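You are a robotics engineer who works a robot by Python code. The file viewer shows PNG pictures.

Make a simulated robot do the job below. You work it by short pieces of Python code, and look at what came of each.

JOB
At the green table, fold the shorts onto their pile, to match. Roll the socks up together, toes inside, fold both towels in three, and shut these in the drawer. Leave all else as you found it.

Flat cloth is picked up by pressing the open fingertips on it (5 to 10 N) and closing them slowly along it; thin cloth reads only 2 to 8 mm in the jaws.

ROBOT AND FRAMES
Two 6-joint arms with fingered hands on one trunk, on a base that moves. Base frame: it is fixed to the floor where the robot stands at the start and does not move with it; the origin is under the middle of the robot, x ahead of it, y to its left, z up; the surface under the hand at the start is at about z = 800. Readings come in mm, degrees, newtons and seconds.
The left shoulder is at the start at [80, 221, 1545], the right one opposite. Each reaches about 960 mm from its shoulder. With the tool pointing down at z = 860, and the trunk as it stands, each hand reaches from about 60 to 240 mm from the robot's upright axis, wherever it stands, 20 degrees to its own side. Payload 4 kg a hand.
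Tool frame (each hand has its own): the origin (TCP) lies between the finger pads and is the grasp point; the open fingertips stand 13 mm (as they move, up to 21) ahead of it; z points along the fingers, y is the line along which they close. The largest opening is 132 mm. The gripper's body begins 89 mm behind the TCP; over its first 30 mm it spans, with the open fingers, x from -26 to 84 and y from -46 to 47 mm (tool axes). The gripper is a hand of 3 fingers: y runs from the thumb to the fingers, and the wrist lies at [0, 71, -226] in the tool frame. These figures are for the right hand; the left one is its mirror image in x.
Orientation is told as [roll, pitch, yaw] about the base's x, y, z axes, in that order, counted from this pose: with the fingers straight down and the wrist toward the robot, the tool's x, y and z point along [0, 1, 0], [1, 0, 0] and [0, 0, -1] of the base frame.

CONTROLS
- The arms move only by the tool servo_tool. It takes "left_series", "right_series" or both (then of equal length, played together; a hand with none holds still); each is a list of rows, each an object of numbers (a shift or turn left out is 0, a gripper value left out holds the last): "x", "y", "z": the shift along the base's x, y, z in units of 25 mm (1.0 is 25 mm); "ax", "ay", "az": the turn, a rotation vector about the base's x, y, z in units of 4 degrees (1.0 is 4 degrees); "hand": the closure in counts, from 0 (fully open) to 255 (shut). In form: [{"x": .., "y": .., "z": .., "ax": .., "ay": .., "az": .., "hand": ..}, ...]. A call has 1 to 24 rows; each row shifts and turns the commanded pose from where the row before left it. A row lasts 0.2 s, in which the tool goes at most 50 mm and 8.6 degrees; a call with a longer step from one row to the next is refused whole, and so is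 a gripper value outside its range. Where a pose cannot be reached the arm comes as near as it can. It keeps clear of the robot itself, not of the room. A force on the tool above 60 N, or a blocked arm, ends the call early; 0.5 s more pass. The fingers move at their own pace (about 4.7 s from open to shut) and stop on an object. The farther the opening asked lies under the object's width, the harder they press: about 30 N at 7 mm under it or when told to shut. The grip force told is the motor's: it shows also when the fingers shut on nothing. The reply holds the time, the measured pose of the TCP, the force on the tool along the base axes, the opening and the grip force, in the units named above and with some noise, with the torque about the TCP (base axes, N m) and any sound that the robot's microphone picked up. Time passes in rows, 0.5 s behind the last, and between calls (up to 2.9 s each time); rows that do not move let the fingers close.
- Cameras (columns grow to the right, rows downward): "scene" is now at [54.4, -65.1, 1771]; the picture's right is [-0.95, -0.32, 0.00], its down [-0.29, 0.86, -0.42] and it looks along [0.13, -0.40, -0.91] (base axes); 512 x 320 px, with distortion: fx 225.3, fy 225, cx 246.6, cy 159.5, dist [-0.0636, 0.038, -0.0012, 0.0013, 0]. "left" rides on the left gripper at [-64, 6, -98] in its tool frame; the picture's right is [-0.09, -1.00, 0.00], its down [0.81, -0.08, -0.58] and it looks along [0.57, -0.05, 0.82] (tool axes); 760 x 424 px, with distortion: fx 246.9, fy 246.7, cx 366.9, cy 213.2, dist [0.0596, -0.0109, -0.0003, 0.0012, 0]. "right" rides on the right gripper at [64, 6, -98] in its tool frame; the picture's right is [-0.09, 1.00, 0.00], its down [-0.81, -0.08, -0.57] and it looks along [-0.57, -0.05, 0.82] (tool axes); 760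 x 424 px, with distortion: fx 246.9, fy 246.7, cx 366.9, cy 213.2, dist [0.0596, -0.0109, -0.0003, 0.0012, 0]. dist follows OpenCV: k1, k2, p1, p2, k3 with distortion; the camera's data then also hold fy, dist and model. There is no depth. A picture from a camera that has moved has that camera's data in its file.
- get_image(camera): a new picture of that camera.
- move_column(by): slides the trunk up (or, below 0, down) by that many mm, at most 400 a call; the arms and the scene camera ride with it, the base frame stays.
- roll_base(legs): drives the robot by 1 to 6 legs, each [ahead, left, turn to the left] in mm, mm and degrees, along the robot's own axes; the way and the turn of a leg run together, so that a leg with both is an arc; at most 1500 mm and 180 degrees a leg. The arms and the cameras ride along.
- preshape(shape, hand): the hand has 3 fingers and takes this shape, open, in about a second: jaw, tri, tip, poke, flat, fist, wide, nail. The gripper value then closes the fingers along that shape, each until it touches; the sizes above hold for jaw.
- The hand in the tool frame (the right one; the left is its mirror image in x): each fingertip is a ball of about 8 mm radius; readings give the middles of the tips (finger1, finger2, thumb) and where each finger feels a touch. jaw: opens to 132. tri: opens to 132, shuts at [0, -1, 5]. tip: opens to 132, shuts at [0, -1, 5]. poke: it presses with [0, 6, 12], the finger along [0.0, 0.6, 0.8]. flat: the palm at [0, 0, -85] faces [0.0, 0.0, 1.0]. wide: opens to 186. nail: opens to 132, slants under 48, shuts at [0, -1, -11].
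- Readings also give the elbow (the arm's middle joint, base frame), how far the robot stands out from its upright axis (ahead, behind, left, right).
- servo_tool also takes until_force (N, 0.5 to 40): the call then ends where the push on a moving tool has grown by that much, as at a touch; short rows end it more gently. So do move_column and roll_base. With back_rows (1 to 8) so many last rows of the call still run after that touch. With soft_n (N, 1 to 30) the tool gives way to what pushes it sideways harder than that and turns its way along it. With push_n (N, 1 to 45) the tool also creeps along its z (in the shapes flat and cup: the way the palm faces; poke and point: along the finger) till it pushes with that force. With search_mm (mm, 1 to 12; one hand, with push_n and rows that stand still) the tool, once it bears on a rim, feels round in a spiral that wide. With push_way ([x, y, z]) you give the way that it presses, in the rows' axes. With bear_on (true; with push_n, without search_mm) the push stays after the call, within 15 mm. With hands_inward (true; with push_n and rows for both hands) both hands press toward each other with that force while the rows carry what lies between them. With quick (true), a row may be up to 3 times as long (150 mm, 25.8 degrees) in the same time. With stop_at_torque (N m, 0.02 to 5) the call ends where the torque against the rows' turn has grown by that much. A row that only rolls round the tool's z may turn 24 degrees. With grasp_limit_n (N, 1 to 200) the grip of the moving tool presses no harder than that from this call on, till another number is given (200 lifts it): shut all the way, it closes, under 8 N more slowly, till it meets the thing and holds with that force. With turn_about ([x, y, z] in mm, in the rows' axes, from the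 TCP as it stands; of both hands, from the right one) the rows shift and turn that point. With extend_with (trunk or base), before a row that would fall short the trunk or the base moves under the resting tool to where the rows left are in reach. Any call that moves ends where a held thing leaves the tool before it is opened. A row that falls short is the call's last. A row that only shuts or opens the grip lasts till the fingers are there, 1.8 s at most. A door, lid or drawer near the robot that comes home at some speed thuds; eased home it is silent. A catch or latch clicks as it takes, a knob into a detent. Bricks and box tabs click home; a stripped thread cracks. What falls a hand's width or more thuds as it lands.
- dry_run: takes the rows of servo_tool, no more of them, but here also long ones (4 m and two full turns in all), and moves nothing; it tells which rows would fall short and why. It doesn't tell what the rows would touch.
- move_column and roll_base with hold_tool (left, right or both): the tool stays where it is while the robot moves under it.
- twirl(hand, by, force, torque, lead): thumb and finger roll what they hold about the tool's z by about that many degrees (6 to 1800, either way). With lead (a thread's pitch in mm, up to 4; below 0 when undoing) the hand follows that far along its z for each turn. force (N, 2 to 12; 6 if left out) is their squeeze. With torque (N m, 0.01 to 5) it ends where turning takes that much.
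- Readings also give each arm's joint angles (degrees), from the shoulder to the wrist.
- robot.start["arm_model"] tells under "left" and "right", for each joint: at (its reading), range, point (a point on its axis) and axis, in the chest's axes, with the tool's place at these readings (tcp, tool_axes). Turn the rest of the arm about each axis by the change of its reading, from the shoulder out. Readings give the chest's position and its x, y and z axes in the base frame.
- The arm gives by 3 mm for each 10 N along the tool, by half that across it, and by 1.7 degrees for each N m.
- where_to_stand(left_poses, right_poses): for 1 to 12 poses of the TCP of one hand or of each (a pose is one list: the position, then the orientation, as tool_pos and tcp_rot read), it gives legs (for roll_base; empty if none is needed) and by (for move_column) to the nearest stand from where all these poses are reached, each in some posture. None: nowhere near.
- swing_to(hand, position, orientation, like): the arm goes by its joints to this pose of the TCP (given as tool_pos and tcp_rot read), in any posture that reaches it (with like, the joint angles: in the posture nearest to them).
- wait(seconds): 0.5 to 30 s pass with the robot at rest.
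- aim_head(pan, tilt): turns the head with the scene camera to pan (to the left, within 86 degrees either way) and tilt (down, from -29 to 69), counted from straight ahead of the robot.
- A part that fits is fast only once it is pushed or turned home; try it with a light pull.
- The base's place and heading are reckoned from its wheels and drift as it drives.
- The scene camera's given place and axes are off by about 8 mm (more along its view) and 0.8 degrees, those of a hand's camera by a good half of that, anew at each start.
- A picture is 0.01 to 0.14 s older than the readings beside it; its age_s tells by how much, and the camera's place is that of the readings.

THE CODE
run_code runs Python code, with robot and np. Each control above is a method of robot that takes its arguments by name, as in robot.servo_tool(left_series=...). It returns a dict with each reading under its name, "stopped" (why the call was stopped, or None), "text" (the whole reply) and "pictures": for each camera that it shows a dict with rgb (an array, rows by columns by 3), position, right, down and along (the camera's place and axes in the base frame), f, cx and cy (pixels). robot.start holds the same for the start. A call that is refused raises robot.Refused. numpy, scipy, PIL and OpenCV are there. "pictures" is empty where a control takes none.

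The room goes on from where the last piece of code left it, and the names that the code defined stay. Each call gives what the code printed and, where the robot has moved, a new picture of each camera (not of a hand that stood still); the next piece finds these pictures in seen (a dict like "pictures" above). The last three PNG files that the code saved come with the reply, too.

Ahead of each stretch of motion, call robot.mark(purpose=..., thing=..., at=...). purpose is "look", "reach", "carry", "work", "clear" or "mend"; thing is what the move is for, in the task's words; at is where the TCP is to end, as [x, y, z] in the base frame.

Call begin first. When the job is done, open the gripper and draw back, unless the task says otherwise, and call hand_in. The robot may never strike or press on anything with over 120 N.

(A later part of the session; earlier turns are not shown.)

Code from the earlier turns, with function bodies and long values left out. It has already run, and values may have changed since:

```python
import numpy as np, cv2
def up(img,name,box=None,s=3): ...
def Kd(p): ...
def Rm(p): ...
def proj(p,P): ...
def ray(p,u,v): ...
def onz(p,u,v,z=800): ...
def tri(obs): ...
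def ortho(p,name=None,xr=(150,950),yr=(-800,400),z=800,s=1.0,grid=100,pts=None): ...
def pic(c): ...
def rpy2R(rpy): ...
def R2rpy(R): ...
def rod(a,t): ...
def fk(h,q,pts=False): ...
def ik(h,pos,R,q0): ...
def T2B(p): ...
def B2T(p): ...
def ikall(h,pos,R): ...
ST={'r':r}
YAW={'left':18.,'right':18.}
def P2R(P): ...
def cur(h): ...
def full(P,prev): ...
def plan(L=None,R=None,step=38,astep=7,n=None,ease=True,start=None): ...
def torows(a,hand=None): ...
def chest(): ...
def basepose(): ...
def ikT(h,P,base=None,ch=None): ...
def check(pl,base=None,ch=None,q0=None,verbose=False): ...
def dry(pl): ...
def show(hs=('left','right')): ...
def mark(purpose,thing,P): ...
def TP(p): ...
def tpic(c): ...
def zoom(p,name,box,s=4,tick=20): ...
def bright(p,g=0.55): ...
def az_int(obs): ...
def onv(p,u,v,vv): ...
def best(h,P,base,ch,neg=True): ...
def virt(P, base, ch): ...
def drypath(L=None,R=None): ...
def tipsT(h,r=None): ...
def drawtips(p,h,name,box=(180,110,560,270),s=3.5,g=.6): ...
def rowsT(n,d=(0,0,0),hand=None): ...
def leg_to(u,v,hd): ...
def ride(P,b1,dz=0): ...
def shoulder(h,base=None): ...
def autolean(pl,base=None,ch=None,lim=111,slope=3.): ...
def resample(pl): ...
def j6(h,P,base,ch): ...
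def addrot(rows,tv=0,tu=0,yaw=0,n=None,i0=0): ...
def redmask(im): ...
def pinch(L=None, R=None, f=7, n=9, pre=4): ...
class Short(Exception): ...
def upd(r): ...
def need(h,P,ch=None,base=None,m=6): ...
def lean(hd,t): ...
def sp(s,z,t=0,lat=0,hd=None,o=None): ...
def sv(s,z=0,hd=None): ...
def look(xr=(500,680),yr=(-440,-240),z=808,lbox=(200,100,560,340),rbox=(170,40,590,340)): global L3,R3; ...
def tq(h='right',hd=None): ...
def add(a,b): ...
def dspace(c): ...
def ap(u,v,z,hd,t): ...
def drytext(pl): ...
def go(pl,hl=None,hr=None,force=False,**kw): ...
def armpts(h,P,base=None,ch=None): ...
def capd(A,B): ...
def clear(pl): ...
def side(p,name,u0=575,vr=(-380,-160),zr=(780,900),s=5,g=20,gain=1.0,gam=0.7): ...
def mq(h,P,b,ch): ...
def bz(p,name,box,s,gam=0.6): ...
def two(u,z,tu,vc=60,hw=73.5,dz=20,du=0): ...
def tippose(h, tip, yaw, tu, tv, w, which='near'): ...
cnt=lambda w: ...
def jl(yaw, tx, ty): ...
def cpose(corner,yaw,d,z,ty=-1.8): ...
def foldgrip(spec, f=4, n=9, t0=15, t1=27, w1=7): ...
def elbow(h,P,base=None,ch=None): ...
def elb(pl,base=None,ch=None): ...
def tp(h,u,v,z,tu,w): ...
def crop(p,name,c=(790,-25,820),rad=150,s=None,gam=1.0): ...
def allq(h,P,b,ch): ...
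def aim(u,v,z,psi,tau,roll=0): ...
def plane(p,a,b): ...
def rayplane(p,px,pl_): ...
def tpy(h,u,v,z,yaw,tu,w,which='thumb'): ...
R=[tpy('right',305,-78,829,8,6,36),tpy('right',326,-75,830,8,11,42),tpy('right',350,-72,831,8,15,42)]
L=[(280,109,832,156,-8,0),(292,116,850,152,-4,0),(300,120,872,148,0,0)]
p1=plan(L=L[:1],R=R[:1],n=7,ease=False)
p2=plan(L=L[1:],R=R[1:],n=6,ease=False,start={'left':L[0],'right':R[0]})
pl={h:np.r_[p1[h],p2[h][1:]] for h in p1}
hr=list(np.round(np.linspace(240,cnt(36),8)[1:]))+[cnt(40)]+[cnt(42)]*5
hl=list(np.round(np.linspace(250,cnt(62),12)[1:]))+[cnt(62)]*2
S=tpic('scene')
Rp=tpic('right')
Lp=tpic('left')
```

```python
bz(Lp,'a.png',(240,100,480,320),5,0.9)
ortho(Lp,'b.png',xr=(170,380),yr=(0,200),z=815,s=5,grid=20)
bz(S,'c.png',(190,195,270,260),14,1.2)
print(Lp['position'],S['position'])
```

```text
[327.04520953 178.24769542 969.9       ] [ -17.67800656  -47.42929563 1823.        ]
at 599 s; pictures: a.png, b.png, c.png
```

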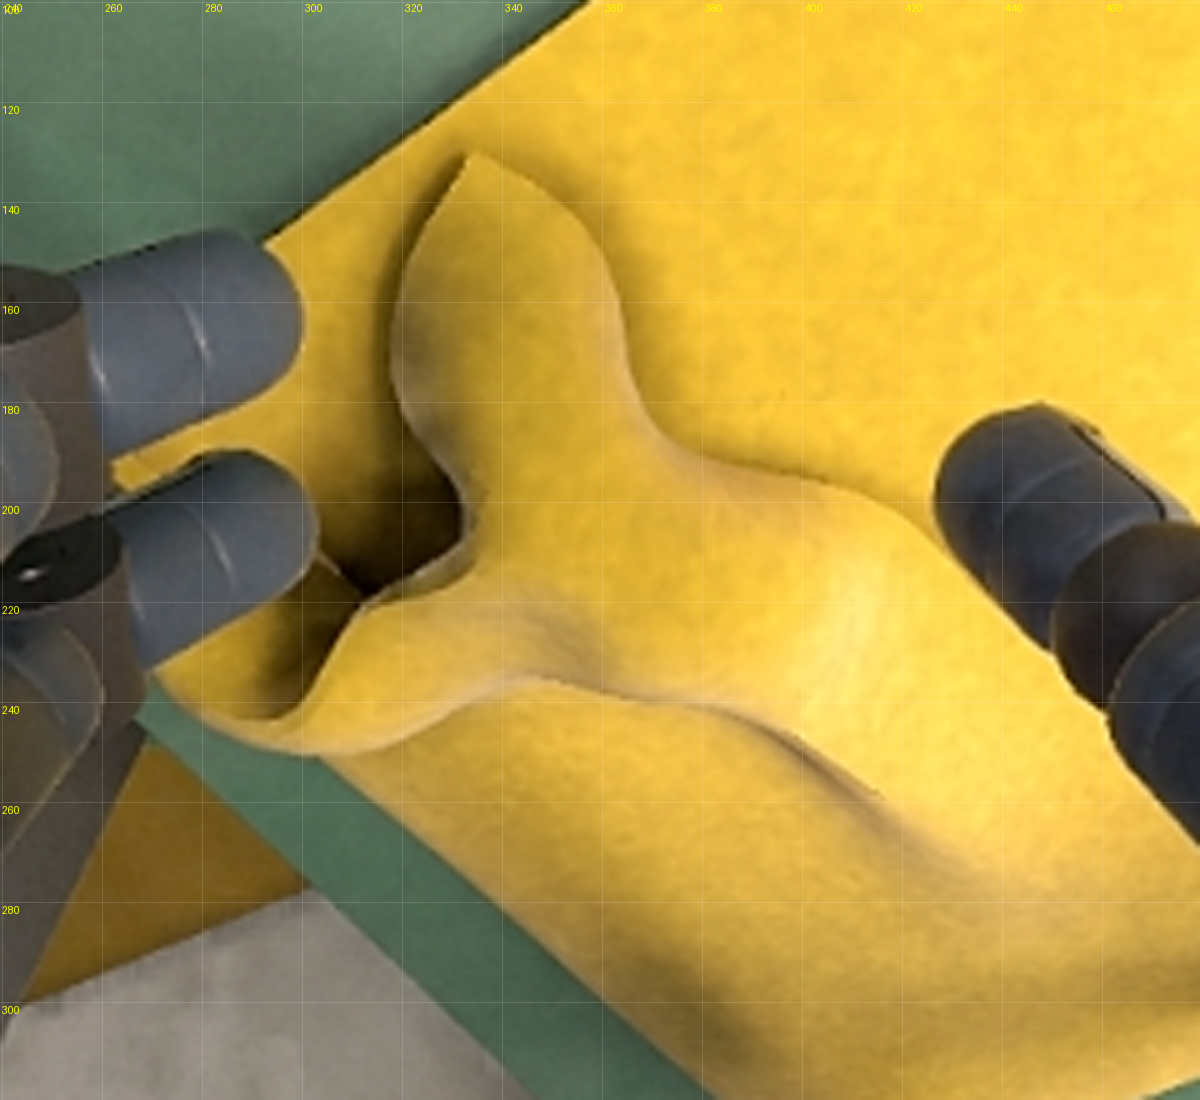

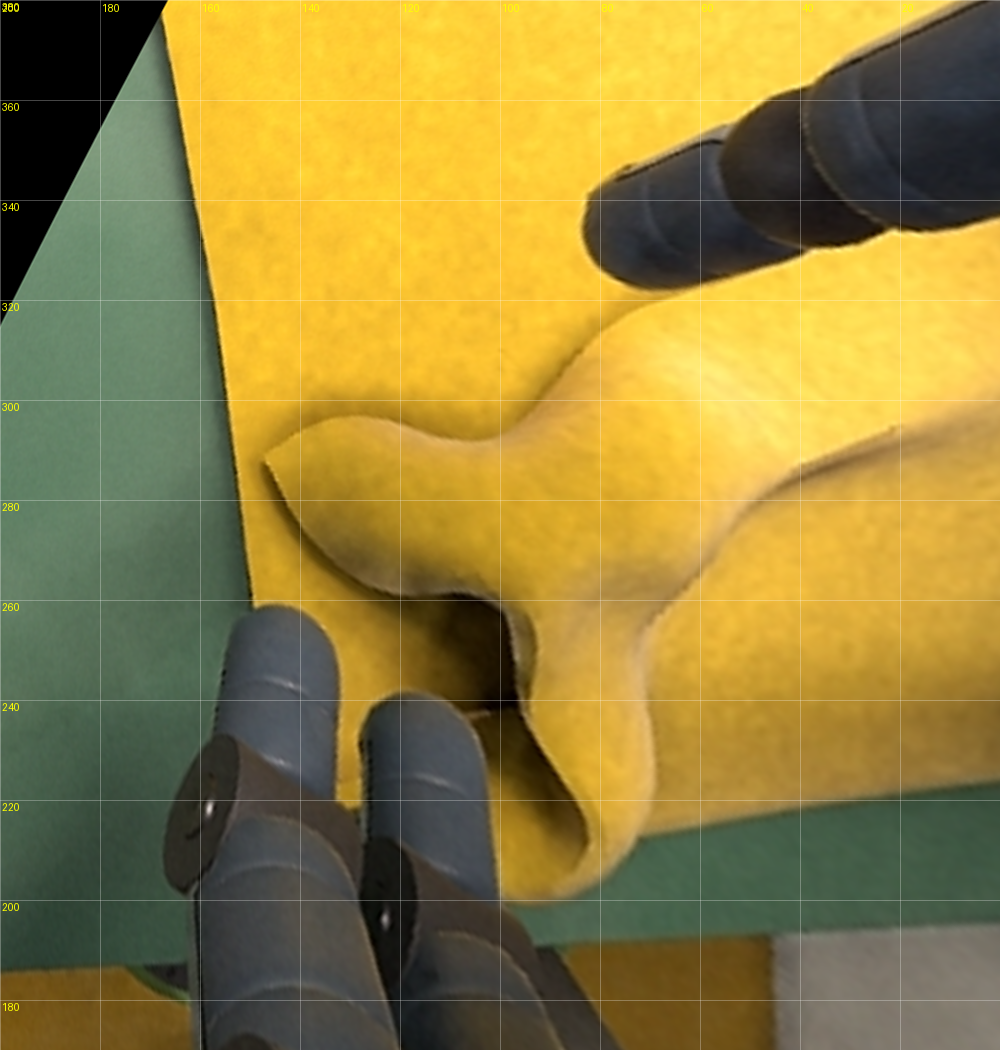

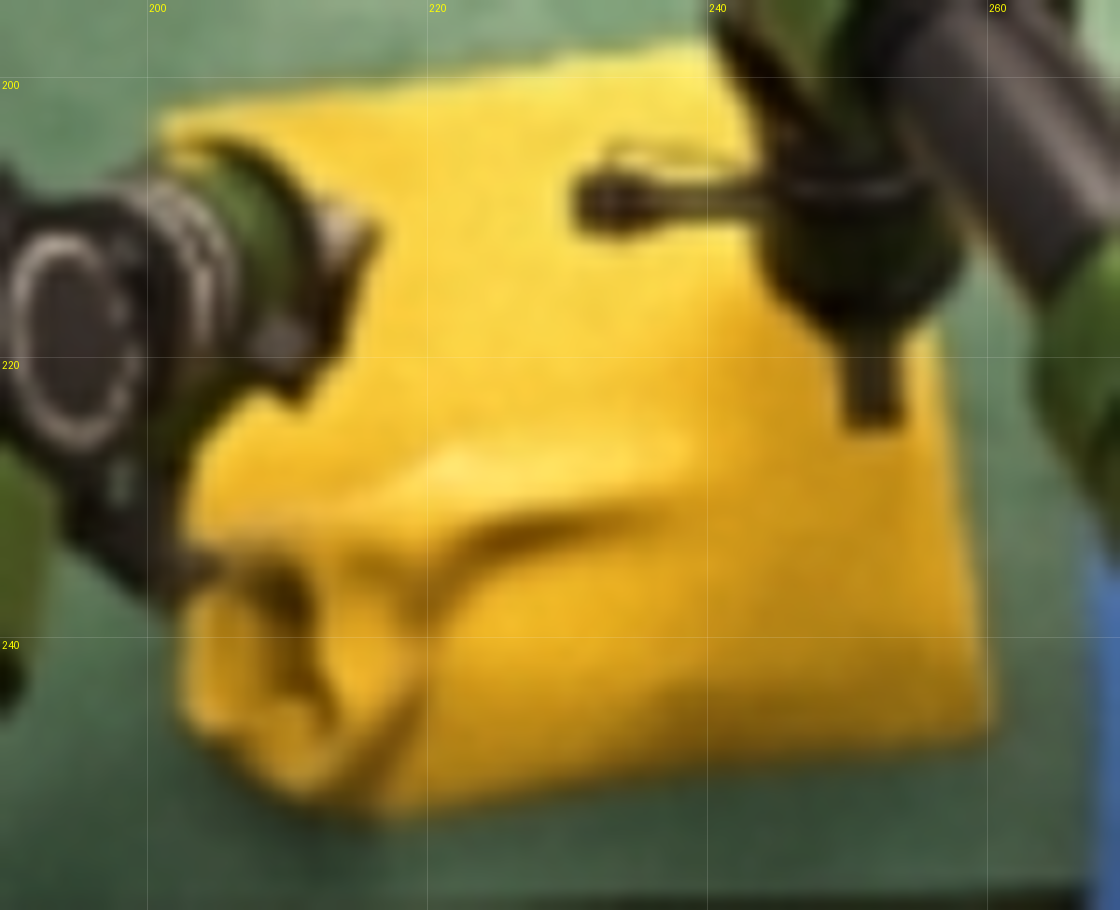

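```python
print('flap edge R',onz(Rp,302,180,806).round(),onz(Rp,235,0,806).round(),'side',onz(Rp,320,212,803).round(),'fold',onz(Rp,33,282,808).round())
for z in (808,812,818): print(z,onz(Lp,333.5,130,z).round())
G=np.array([282,128,820,160,0,0.])
print(mq('left',G,None,None))
pl=plan(L=[(284,128,850,158,0,0),G],step=12,astep=5)
check(pl);clear(pl)
mark('mend','yellow towel',G)
go(pl,hl=cnt(42))
show(['left']);print(tipsT('left').round())
Lp=tpic('left');ortho(Lp,'b.png',xr=(220,350),yr=(60,190),z=812,s=6,grid=20,pts=tipsT('left'))
```

```text
flap edge R [349. -70. 806.] [334.   3. 806.] side [358. -95. 803.] fold [ 215. -115.  808.]
808 [287. 146. 808.]
812 [288. 147. 812.]
818 [289. 148. 818.]
 20/ 79
left margins [34, 31, 26, 22, 21, 20, 20, 20] end q [ -5. -11.   0.  79.  20. -30. 151.]
clearance [62, 64, 71, 70]
  >> stops so far: 1
left [ 2.818e+02  1.276e+02  8.201e+02  1.599e+02 -2.000e-01  1.000e-01] F [0.  0.2 0.2] w 41.6 g 0.1 q [ -5 -11   0  80  20 -31 151]
t 601.2 base [-1.359e+02 -5.010e+01  1.000e-01] ch 1583.8 stopped None []
[[258. 149. 816.]
 [250. 126. 815.]
 [310. 118. 816.]]
at 601 s; pictures: scene, left, b.png
```

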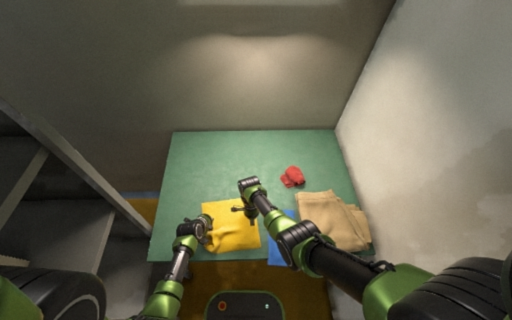

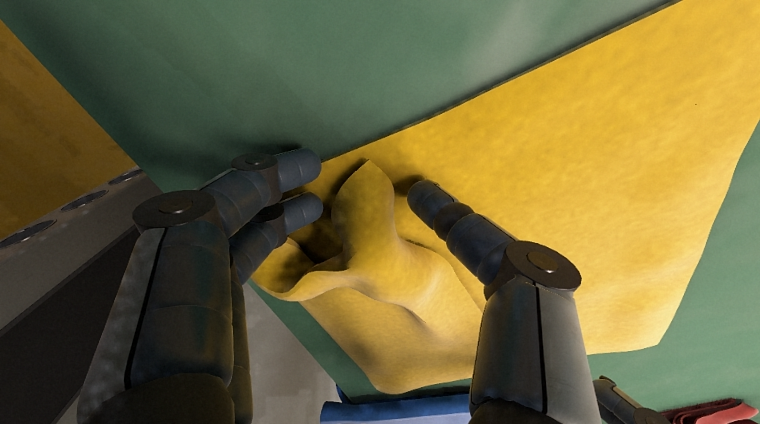

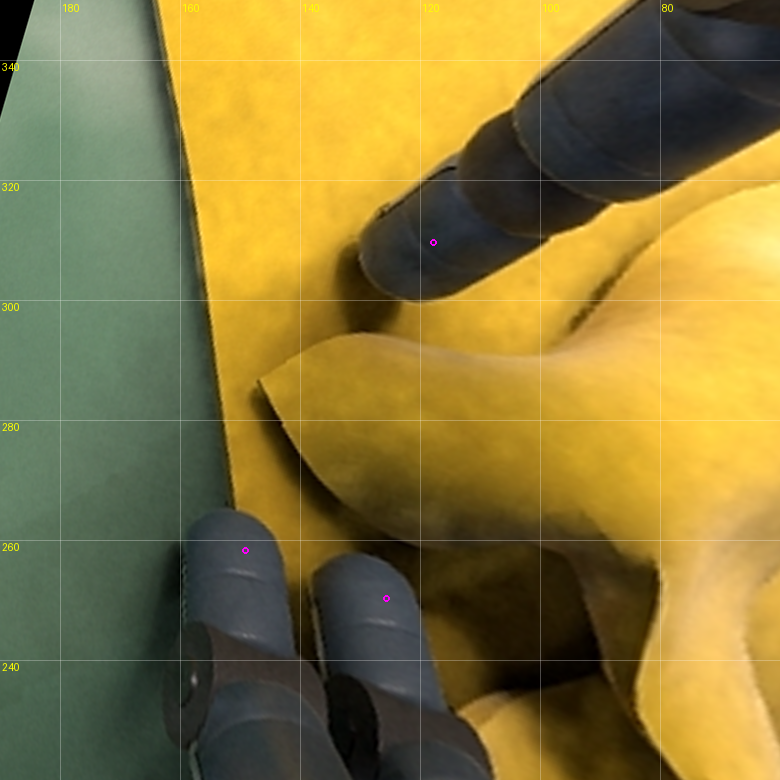

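```python
upd(robot.servo_tool(left_series=rowsT(8,(-2,-1,-1),(cnt(42),255))+rowsT(3,hand=255)))
show(['left']);print(tipsT('left').round(),ST['r']['left_fingertips'])
```

```text
>> left_mean force: [0.65, 0.44, 0.22]
  >> right_mean force: [-1.09, -0.03, -0.52]
  >> stops so far: 1
left [ 2.804e+02  1.259e+02  8.192e+02  1.599e+02 -2.000e-01  1.000e-01] F [0.7 0.5 0.2] w 12.2 g 29.8 q [ -5 -11   0  79  19 -30 152]
t 604.3 base [-1.359e+02 -5.010e+01  1.000e-01] ch 1583.8 stopped None []
[[277. 140. 816.]
 [269. 117. 817.]
 [287. 123. 818.]] [[-12.0, 7.8, 3.6], [12.7, 8.0, 1.8], [0.3, -7.0, 0.8]]
at 604 s; pictures: scene, left
```

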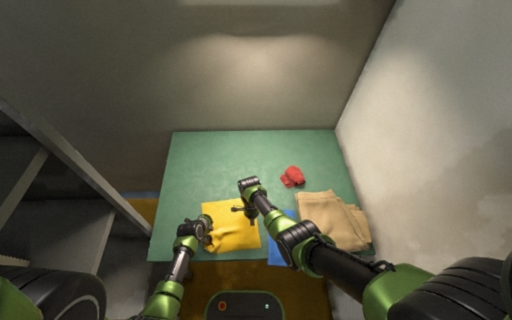

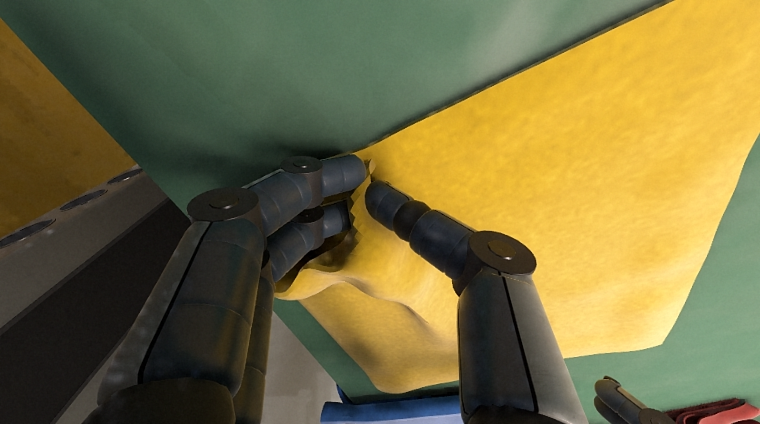

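```python
pl=plan(L=[(284,131,840,152,0,0),(298,143,842,132,0,0)],step=9,astep=5)
check(pl);clear(pl);elb(pl)
mark('mend','yellow towel',pl['left'][-1])
go(pl)
show(['left'])
S=tpic('scene');Lp=tpic('left');ortho(S,'s.png',xr=(140,520),yr=(-200,200),s=2.8,grid=20,z=805)
```

```text
left margins [20, 22, 27, 33, 40, 47, 54, 57, 58] end q [  4.  -7.   0.  80.  40. -52. 109.]
clearance [72, 73, 75, 76, 79]
left elbow v [176, 176, 174, 173, 173, 173]
  >> stops so far: 1
left [ 2.977e+02  1.438e+02  8.421e+02  1.322e+02  1.000e-01 -4.000e-01] F [0.  0.5 0.4] w 11.8 g 30.1 q [  5  -8   0  80  40 -53 108]
t 606.4 base [-1.359e+02 -5.010e+01  1.000e-01] ch 1583.8 stopped None []
at 606 s; pictures: scene, left, s.png
```

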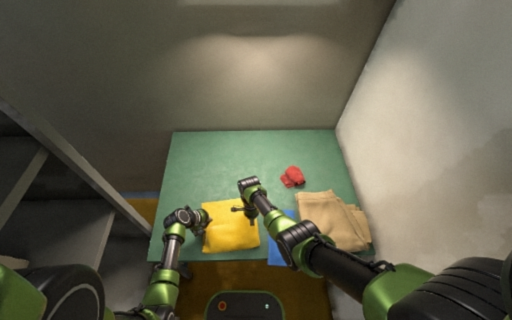

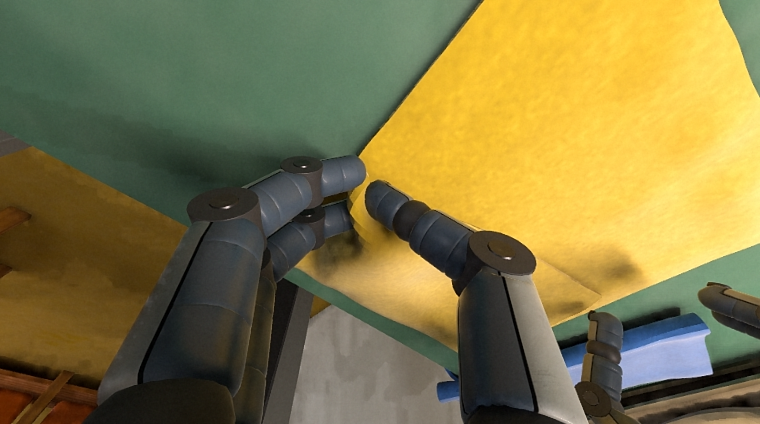

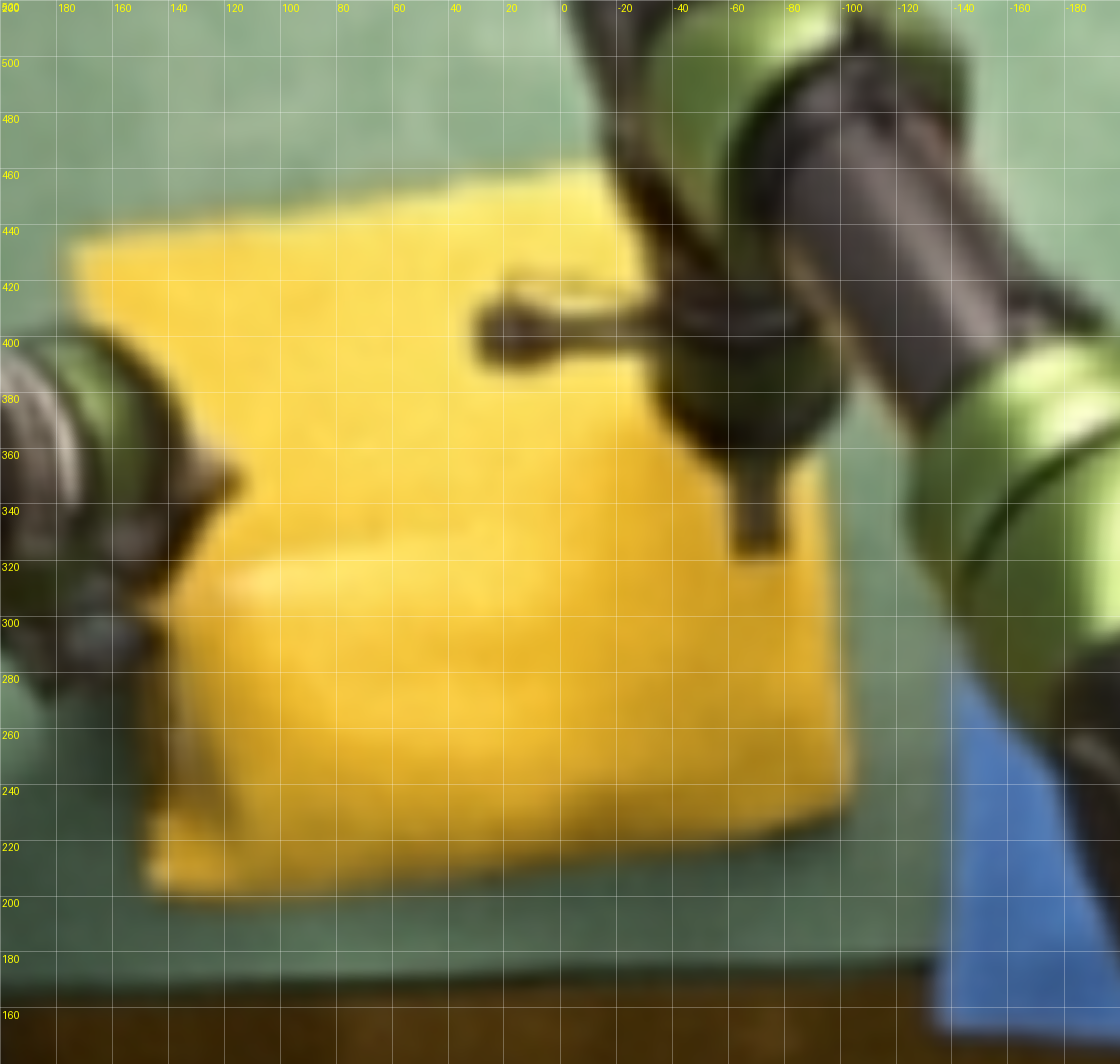

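```python
for b in [(-136,-50,0),(-136,-75,0)]:
    print(b,[elbow('left',tp('left',u,108,z,tu,62),b,None).round()[1] for u,z,tu in ((118,790,50),(140,769,55),(160,801,55))],elbow('left',(167,108,815,0,55,0),b,None).round()[1],elbow('left',(168,108,835,0,55,0),b,None).round()[1])
mark('clear','yellow towel',np.array([300,145,870]))
upd(robot.servo_tool(left_series=rowsT(2,(-1,0,-15))+rowsT(6,(1,0,3),(245,cnt(36)))))
TL=tpy('left',256,124,826,6,27,40);TR=tpy('right',281,-73,826,6,27,40)
L=[(304,146,862,122,4,0),(292,135,885,62,20,0),TL+[0,0,22,4,0,0],TL]
cR=cur('right');R=[cR+[-5,-2,12,0,1,0],(340,-75,872,7,22,0),TR+[0,0,22,0,0,0],TR]
pl=plan(L=L,R=R,step=20,astep=7.5)
check(pl);clear(pl);elb(pl)
mark('reach','yellow towel',TL)
go(pl,hl=cnt(40),hr=cnt(40))
show();print(tipsT('left').round(),tipsT('right').round())
S=tpic('scene');Lp=tpic('left');Rp=tpic('right');ortho(S,'s.png',xr=(140,520),yr=(-200,200),s=2.8,grid=20,z=805)
```

```text
(-136, -50, 0) [np.float64(284.0), np.float64(270.0), np.float64(260.0)] 264.0 272.0
(-136, -75, 0) [np.float64(235.0), np.float64(224.0), np.float64(211.0)] 216.0 221.0
  >> stops so far: 1
left margins [59, 58, 57, 53, 49, 46, 43, 39, 36, 34, 31, 29, 28, 26, 25, 25, 25, 25, 25, 27, 28] end q [ -8.  -9.   0.  83.   6. -86.  12.]
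right margins [26, 24, 22, 21, 20, 20, 19, 19, 19, 19, 19, 19, 20, 21, 21, 22, 23, 24, 24, 27, 29] end q [-33.   4.   0.  69.   4. -86.  27.]
clearance [81, 80, 82, 74, 77, 71, 60, 46, 21, 14, 9]
left elbow v [173, 172, 171, 170, 170, 171, 172, 173, 176, 178, 176, 176]
right elbow v [-185, -190, -198, -203, -212, -219, -223, -232, -237, -239, -232, -232]
  >> stops so far: 1
left [ 2.790e+02  1.264e+02  8.439e+02  5.800e+00  2.690e+01 -1.000e-01] F [-0.8  0.8  1.4] w 37.4 g 0.2 q [ -8 -10   0  84   6 -86  12]
right [ 3.039e+02 -7.070e+01  8.432e+02  6.100e+00  2.710e+01 -1.000e-01] F [-0.3 -1.4 -0.4] w 39.4 g 0.1 q [-33   3   0  70   4 -86  27]
t 614.1 base [-1.359e+02 -5.010e+01  1.000e-01] ch 1583.8 stopped None []
[[308. 117. 851.]
 [306. 141. 850.]
 [255. 123. 826.]] [[330. -56. 851.]
 [332. -79. 852.]
 [280. -74. 826.]]
at 614 s; pictures: scene, right, left, s.png
```

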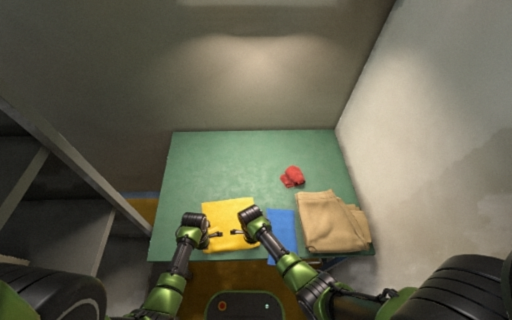

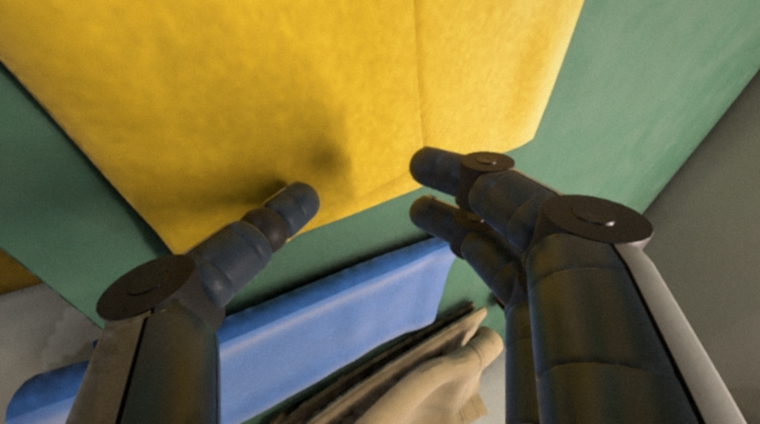

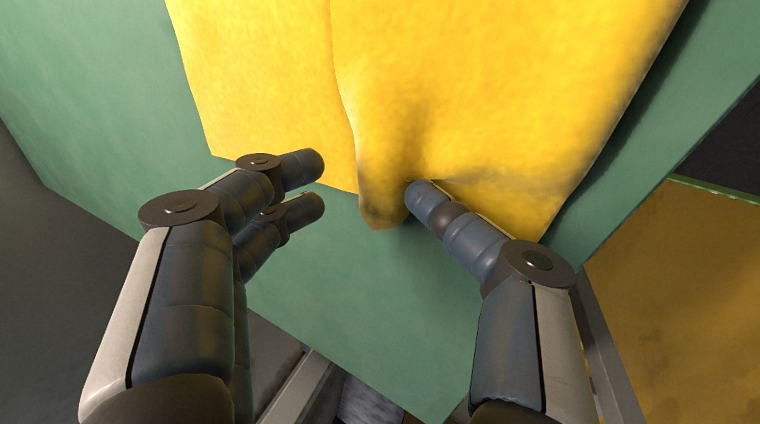

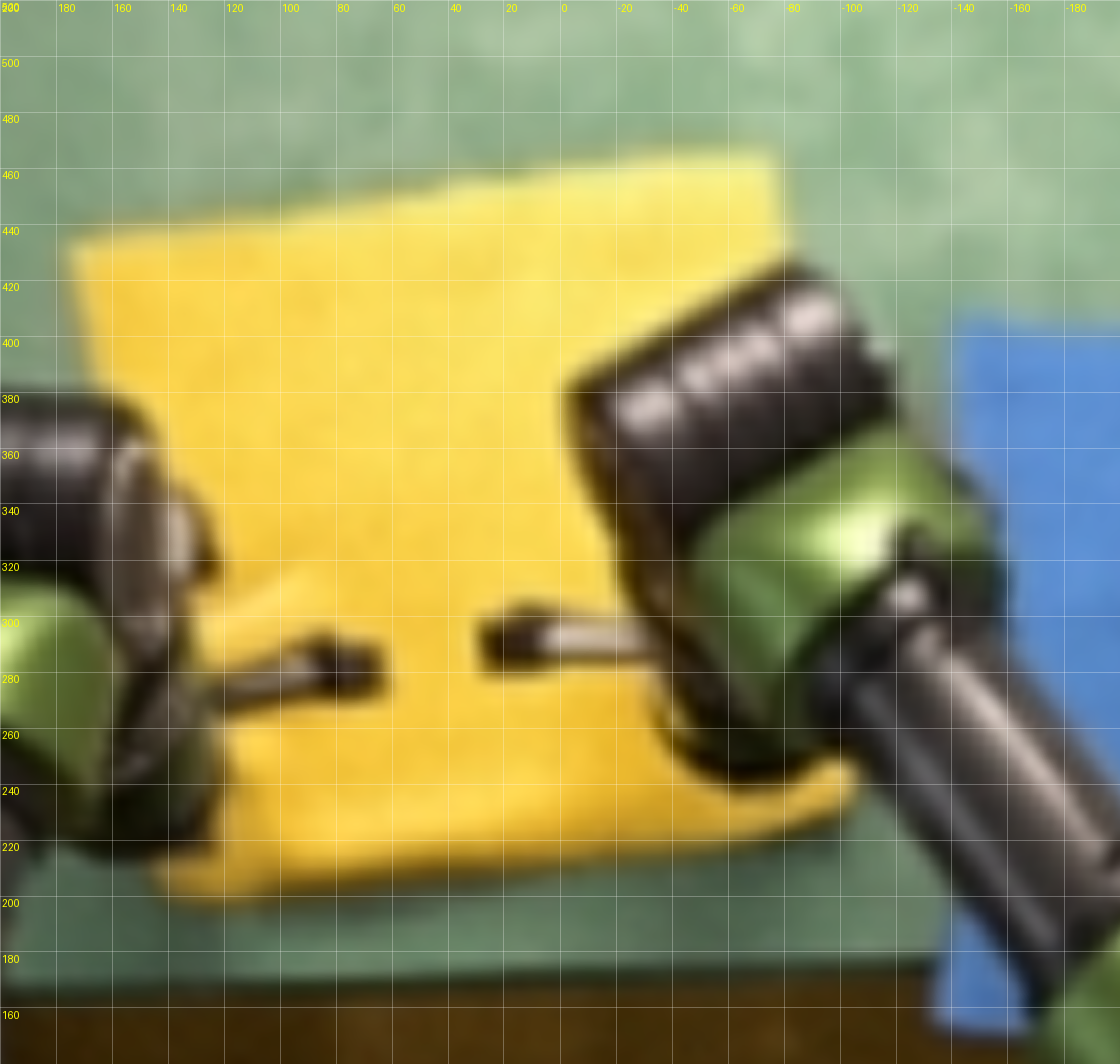

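```python
print('L fold',[onz(Lp,*p,808).round() for p in [(541,243),(600,150),(690,0)]],'edge',[onz(Lp,*p,800).round() for p in [(668,178),(590,265)]])
print('R fold',[onz(Rp,*p,808).round() for p in [(175,253),(100,172),(0,62)]],'edge',[onz(Rp,*p,800).round() for p in [(0,248),(95,322)]])
print('flap L',[onz(Lp,*p,806).round() for p in [(330,0),(338,80)]],'far',onz(Lp,211,154,803).round(),'flap R',[onz(Rp,*p,806).round() for p in [(415,0),(422,140)]],'far',onz(Rp,535,139,803).round())
mark('work','yellow towel',cur('left')+[-62,-14,-8,0,0,0])
upd(robot.servo_tool(left_series=rowsT(2,(0,0,-6))+rowsT(4),right_series=rowsT(2,(0,0,-6))+rowsT(4),push_n=4,push_way=[0,0,-1]))
show();print(tipsT('left').round(),tipsT('right').round())
```

```text
L fold [array([198., 130., 808.]), array([203.,  83., 808.]), array([209.,  40., 808.])] edge [array([176.,  88., 800.]), array([172., 135., 800.])]
R fold [array([217., -93., 808.]), array([211., -49., 808.]), array([206., -15., 808.])] edge [array([169., -76., 800.]), array([ 172., -128.,  800.])]
flap L [array([333.,  54., 806.]), array([324.,  85., 806.])] far [444. 173. 803.] flap R [array([345.,   7., 806.]), array([362., -58., 806.])] far [487. -78. 803.]
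  >> left_mean force: [-0.18, 0.79, 1.66]
  >> right_mean force: [-1.68, -0.95, 1.63]
  >> stops so far: 1
left [ 2.786e+02  1.260e+02  8.383e+02  5.800e+00  2.690e+01 -2.000e-01] F [-0.6  1.1  1.8] w 39.0 g 0.0 q [ -8  -9   0  82   6 -85  11]
right [ 3.035e+02 -7.040e+01  8.313e+02  6.100e+00  2.700e+01 -1.000e-01] F [-1.1 -1.7  2.5] w 39.4 g 0.0 q [-33   4   0  67   4 -84  27]
t 616.0 base [-1.359e+02 -5.010e+01  1.000e-01] ch 1583.8 stopped None []
[[307. 117. 846.]
 [305. 141. 845.]
 [255. 123. 822.]] [[329. -55. 839.]
 [331. -79. 840.]
 [280. -73. 816.]]
at 616 s; pictures: scene, right, left
```

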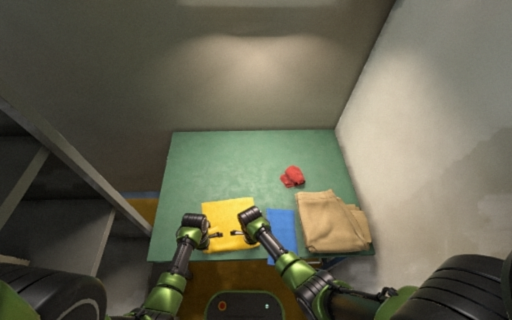

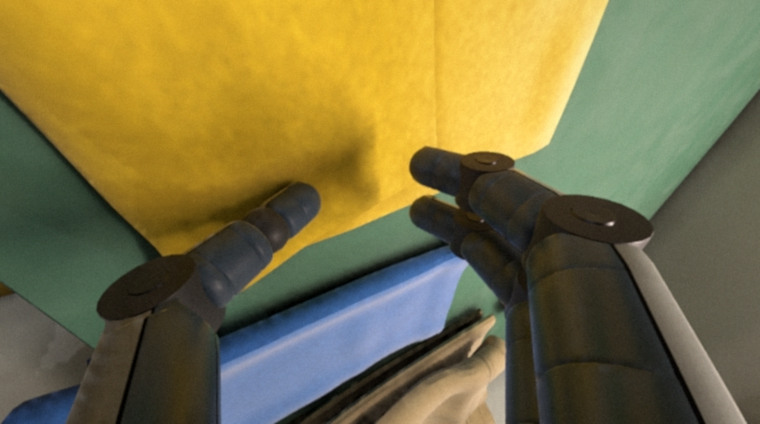

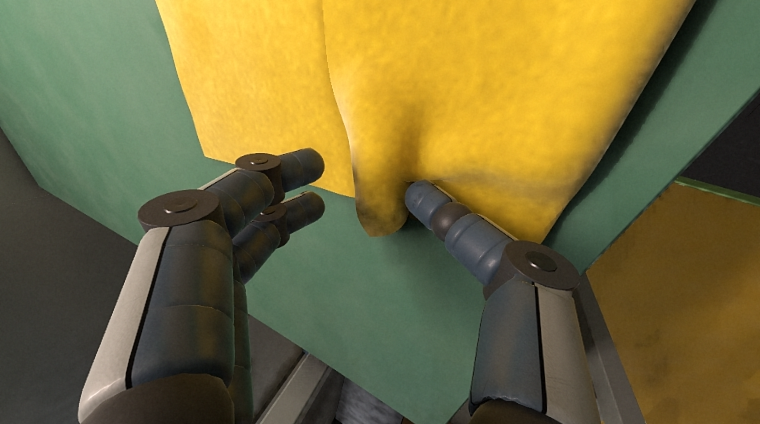

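```python
rl=rowsT(3)+addrot(rowsT(7,(-61,-13,0)),yaw=-5.8);rr=rowsT(3)+addrot(rowsT(7,(-80,-14,0)),yaw=-6)
upd(robot.servo_tool(left_series=rl,right_series=rr,push_n=4.5,push_way=[0,0,-1]));YAW['left']=YAW['right']=0
show();print(tipsT('left').round(),tipsT('right').round())
S=tpic('scene');Lp=tpic('left');Rp=tpic('right');ortho(S,'s.png',xr=(100,460),yr=(-200,200),s=2.8,grid=20,z=805)
```

```text
>> stops so far: 1
left [ 2.176e+02  1.134e+02  8.344e+02 -1.000e-01  2.660e+01 -2.900e+00] F [0.  0.9 1.3] w 37.8 g 0.0 q [-12 -17   0  88   5 -84   9]
right [224.7 -83.7 830.3   0.   26.9  -2.7] F [ 1.1 -1.5  5.7] w 38.7 g 0.0 q [-40  -6   0  78   6 -83  39]
t 618.7 base [-1.359e+02 -5.010e+01  1.000e-01] ch 1584.0 stopped None []
[[245. 101. 842.]
 [246. 125. 841.]
 [194. 113. 818.]] [[252. -71. 839.]
 [251. -95. 839.]
 [201. -84. 815.]]
at 619 s; pictures: scene, right, left, s.png
```

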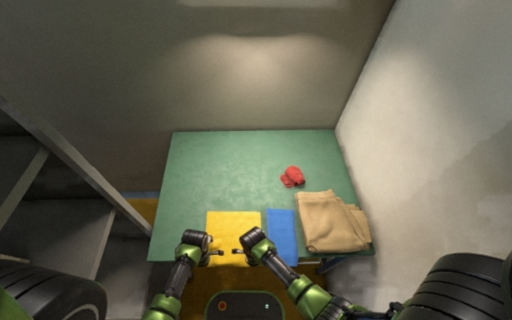

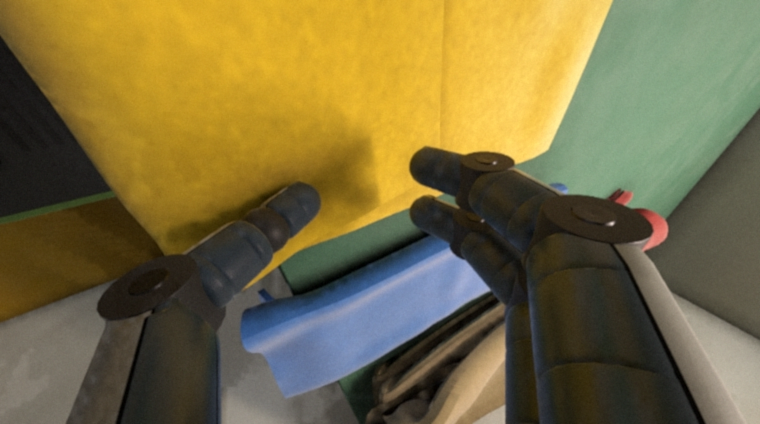

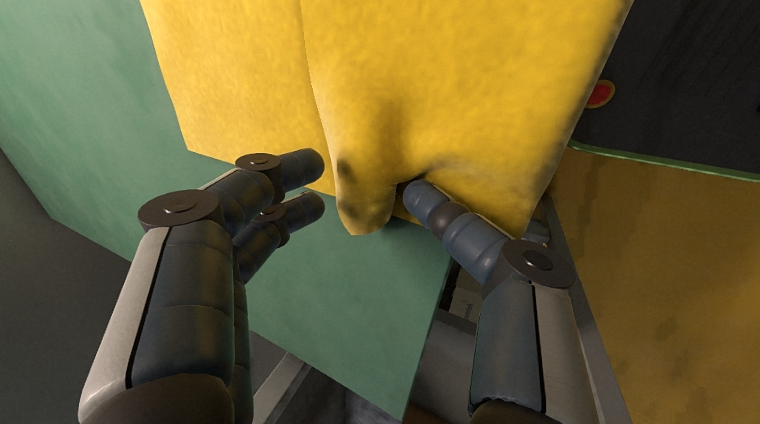

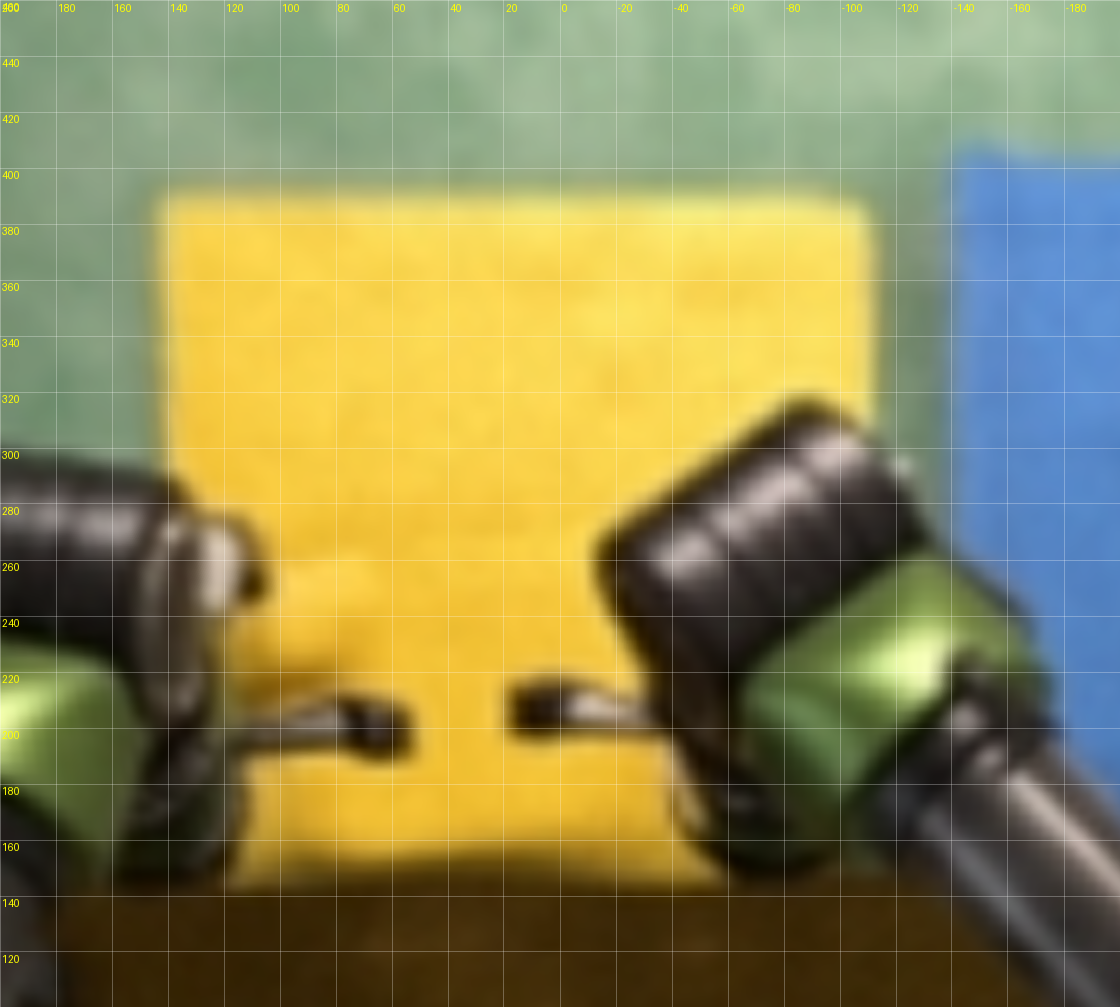

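```python
cL,cR=cur('left'),cur('right')
L=[cL+[-3,0,16,0,1,1],tp('left',160,111,840,36,56),tp('left',118,110,826,43,70)]
R=[cR+[-3,0,18,0,1,1],tp('right',163,-87,840,36,56),tp('right',118,-89,826,43,70)]
pl=plan(L=L,R=R,step=18,astep=5)
check(pl);clear(pl);elb(pl)
n=len(pl['left'])-1;hs=[cnt(40)]*2+list(np.round(np.linspace(cnt(44),cnt(70),n-2)))
mark('reach','yellow towel',np.array([167,110,815]))
go(pl,hl=hs,hr=hs)
show()
S=tpic('scene');Lp=tpic('left');Rp=tpic('right')
bz(Lp,'a.png',(280,60,520,300),4,0.8);bz(Rp,'b.png',(200,60,440,300),4,0.8)
```

```text
left margins [31, 30, 30, 34, 38, 35, 33, 32] end q [-33. -34.   0.  99.  -2. -63.  34.]
right margins [31, 30, 30, 33, 38, 41, 44, 43] end q [-61. -22.   0.  92.  -3. -69.  62.]
clearance [14, 10, 18, 21]
left elbow v [188, 194, 227, 259, 270]
right elbow v [-268, -281, -327, -357, -360]
  >> stops so far: 1
left [1.466e+02 1.101e+02 8.590e+02 3.000e-01 4.320e+01 2.000e-01] F [-0.8  1.   1.2] w 69.8 g 0.1 q [-33 -34   0  99  -2 -62  34]
right [ 1.467e+02 -8.930e+01  8.572e+02 -2.000e-01  4.310e+01 -3.000e-01] F [-1.6 -1.3 -1.5] w 68.5 g 0.0 q [-62 -22   0  92  -3 -69  63]
t 621.5 base [-1.359e+02 -5.010e+01  1.000e-01] ch 1583.8 stopped None []
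at 622 s; pictures: scene, right, left, a.png, b.png
```

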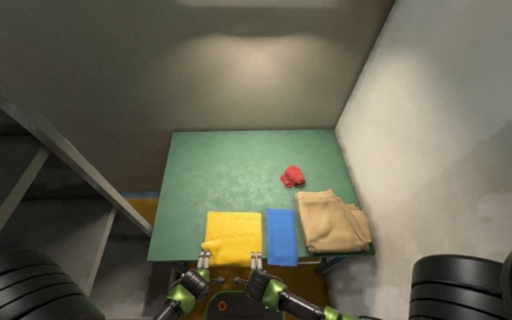

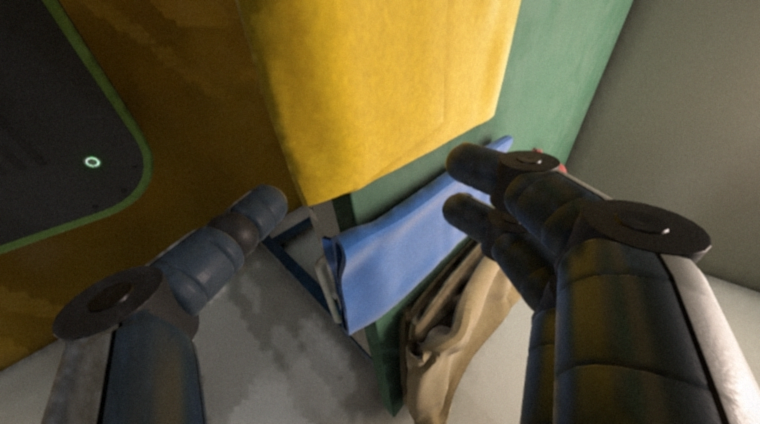

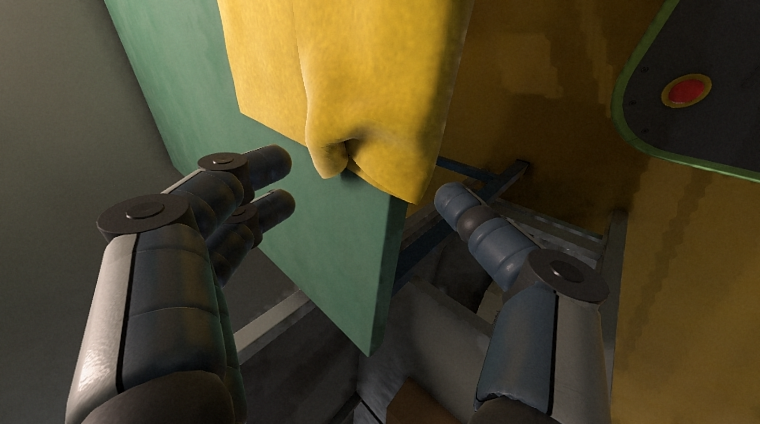

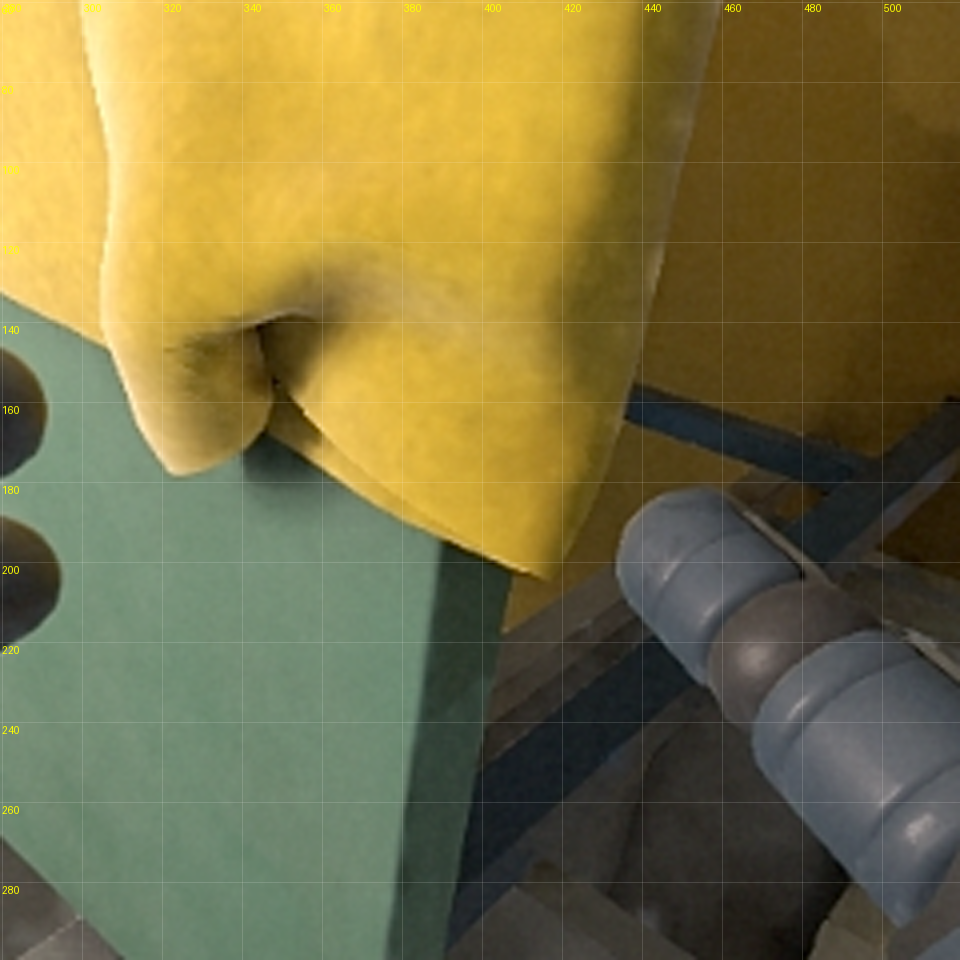

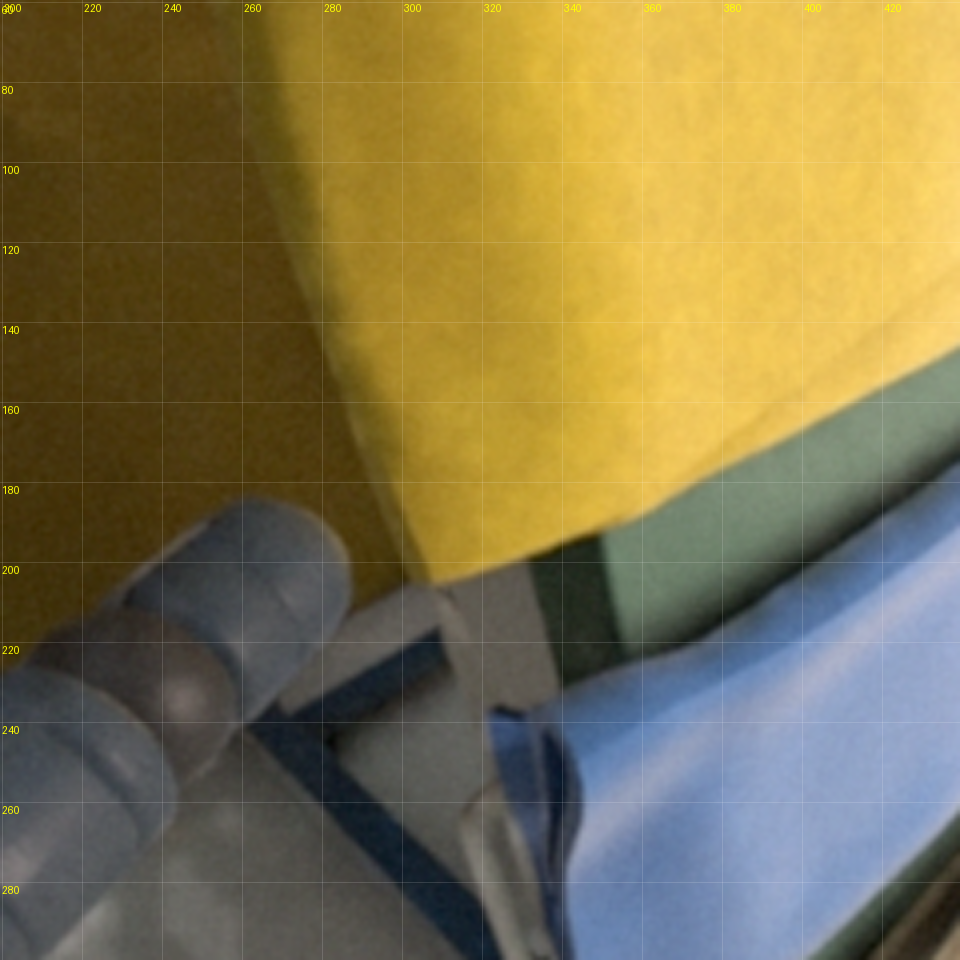

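```python
print('L edge',onz(Lp,390,195).round(1),onz(Lp,376,299).round(1),'R edge',onz(Rp,350,193).round(1),onz(Rp,356,224).round(1))
for z in (790,798,806): print(z,'L',[onz(Lp,*p,z).round() for p in [(417,204),(429,180),(438,155),(458,60)]],'R',[onz(Rp,*p,z).round() for p in [(306,205),(287,165),(272,120),(250,60)]])
ortho(S,'s.png',xr=(100,460),yr=(-300,200),s=2.4,grid=20,z=805)
```

```text
L edge [173.2 140.4 800. ] [168.4 262.7 800. ] R edge [ 178.1 -117.7  800. ] [ 179.3 -148.1  800. ]
790 L [array([155., 143., 790.]), array([151., 121., 790.]), array([149., 103., 790.]), array([153.,  53., 790.])] R [array([ 146., -116.,  790.]), array([141., -84., 790.]), array([141., -57., 790.]), array([140., -29., 790.])]
798 L [array([151., 138., 798.]), array([147., 117., 798.]), array([146., 100., 798.]), array([149.,  52., 798.])] R [array([ 143., -111.,  798.]), array([138., -80., 798.]), array([138., -55., 798.]), array([136., -29., 798.])]
806 L [array([147., 132., 806.]), array([143., 113., 806.]), array([142.,  97., 806.]), array([145.,  52., 806.])] R [array([ 139., -106.,  806.]), array([135., -77., 806.]), array([134., -53., 806.]), array([133., -29., 806.])]
at 622 s; pictures: s.png
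```

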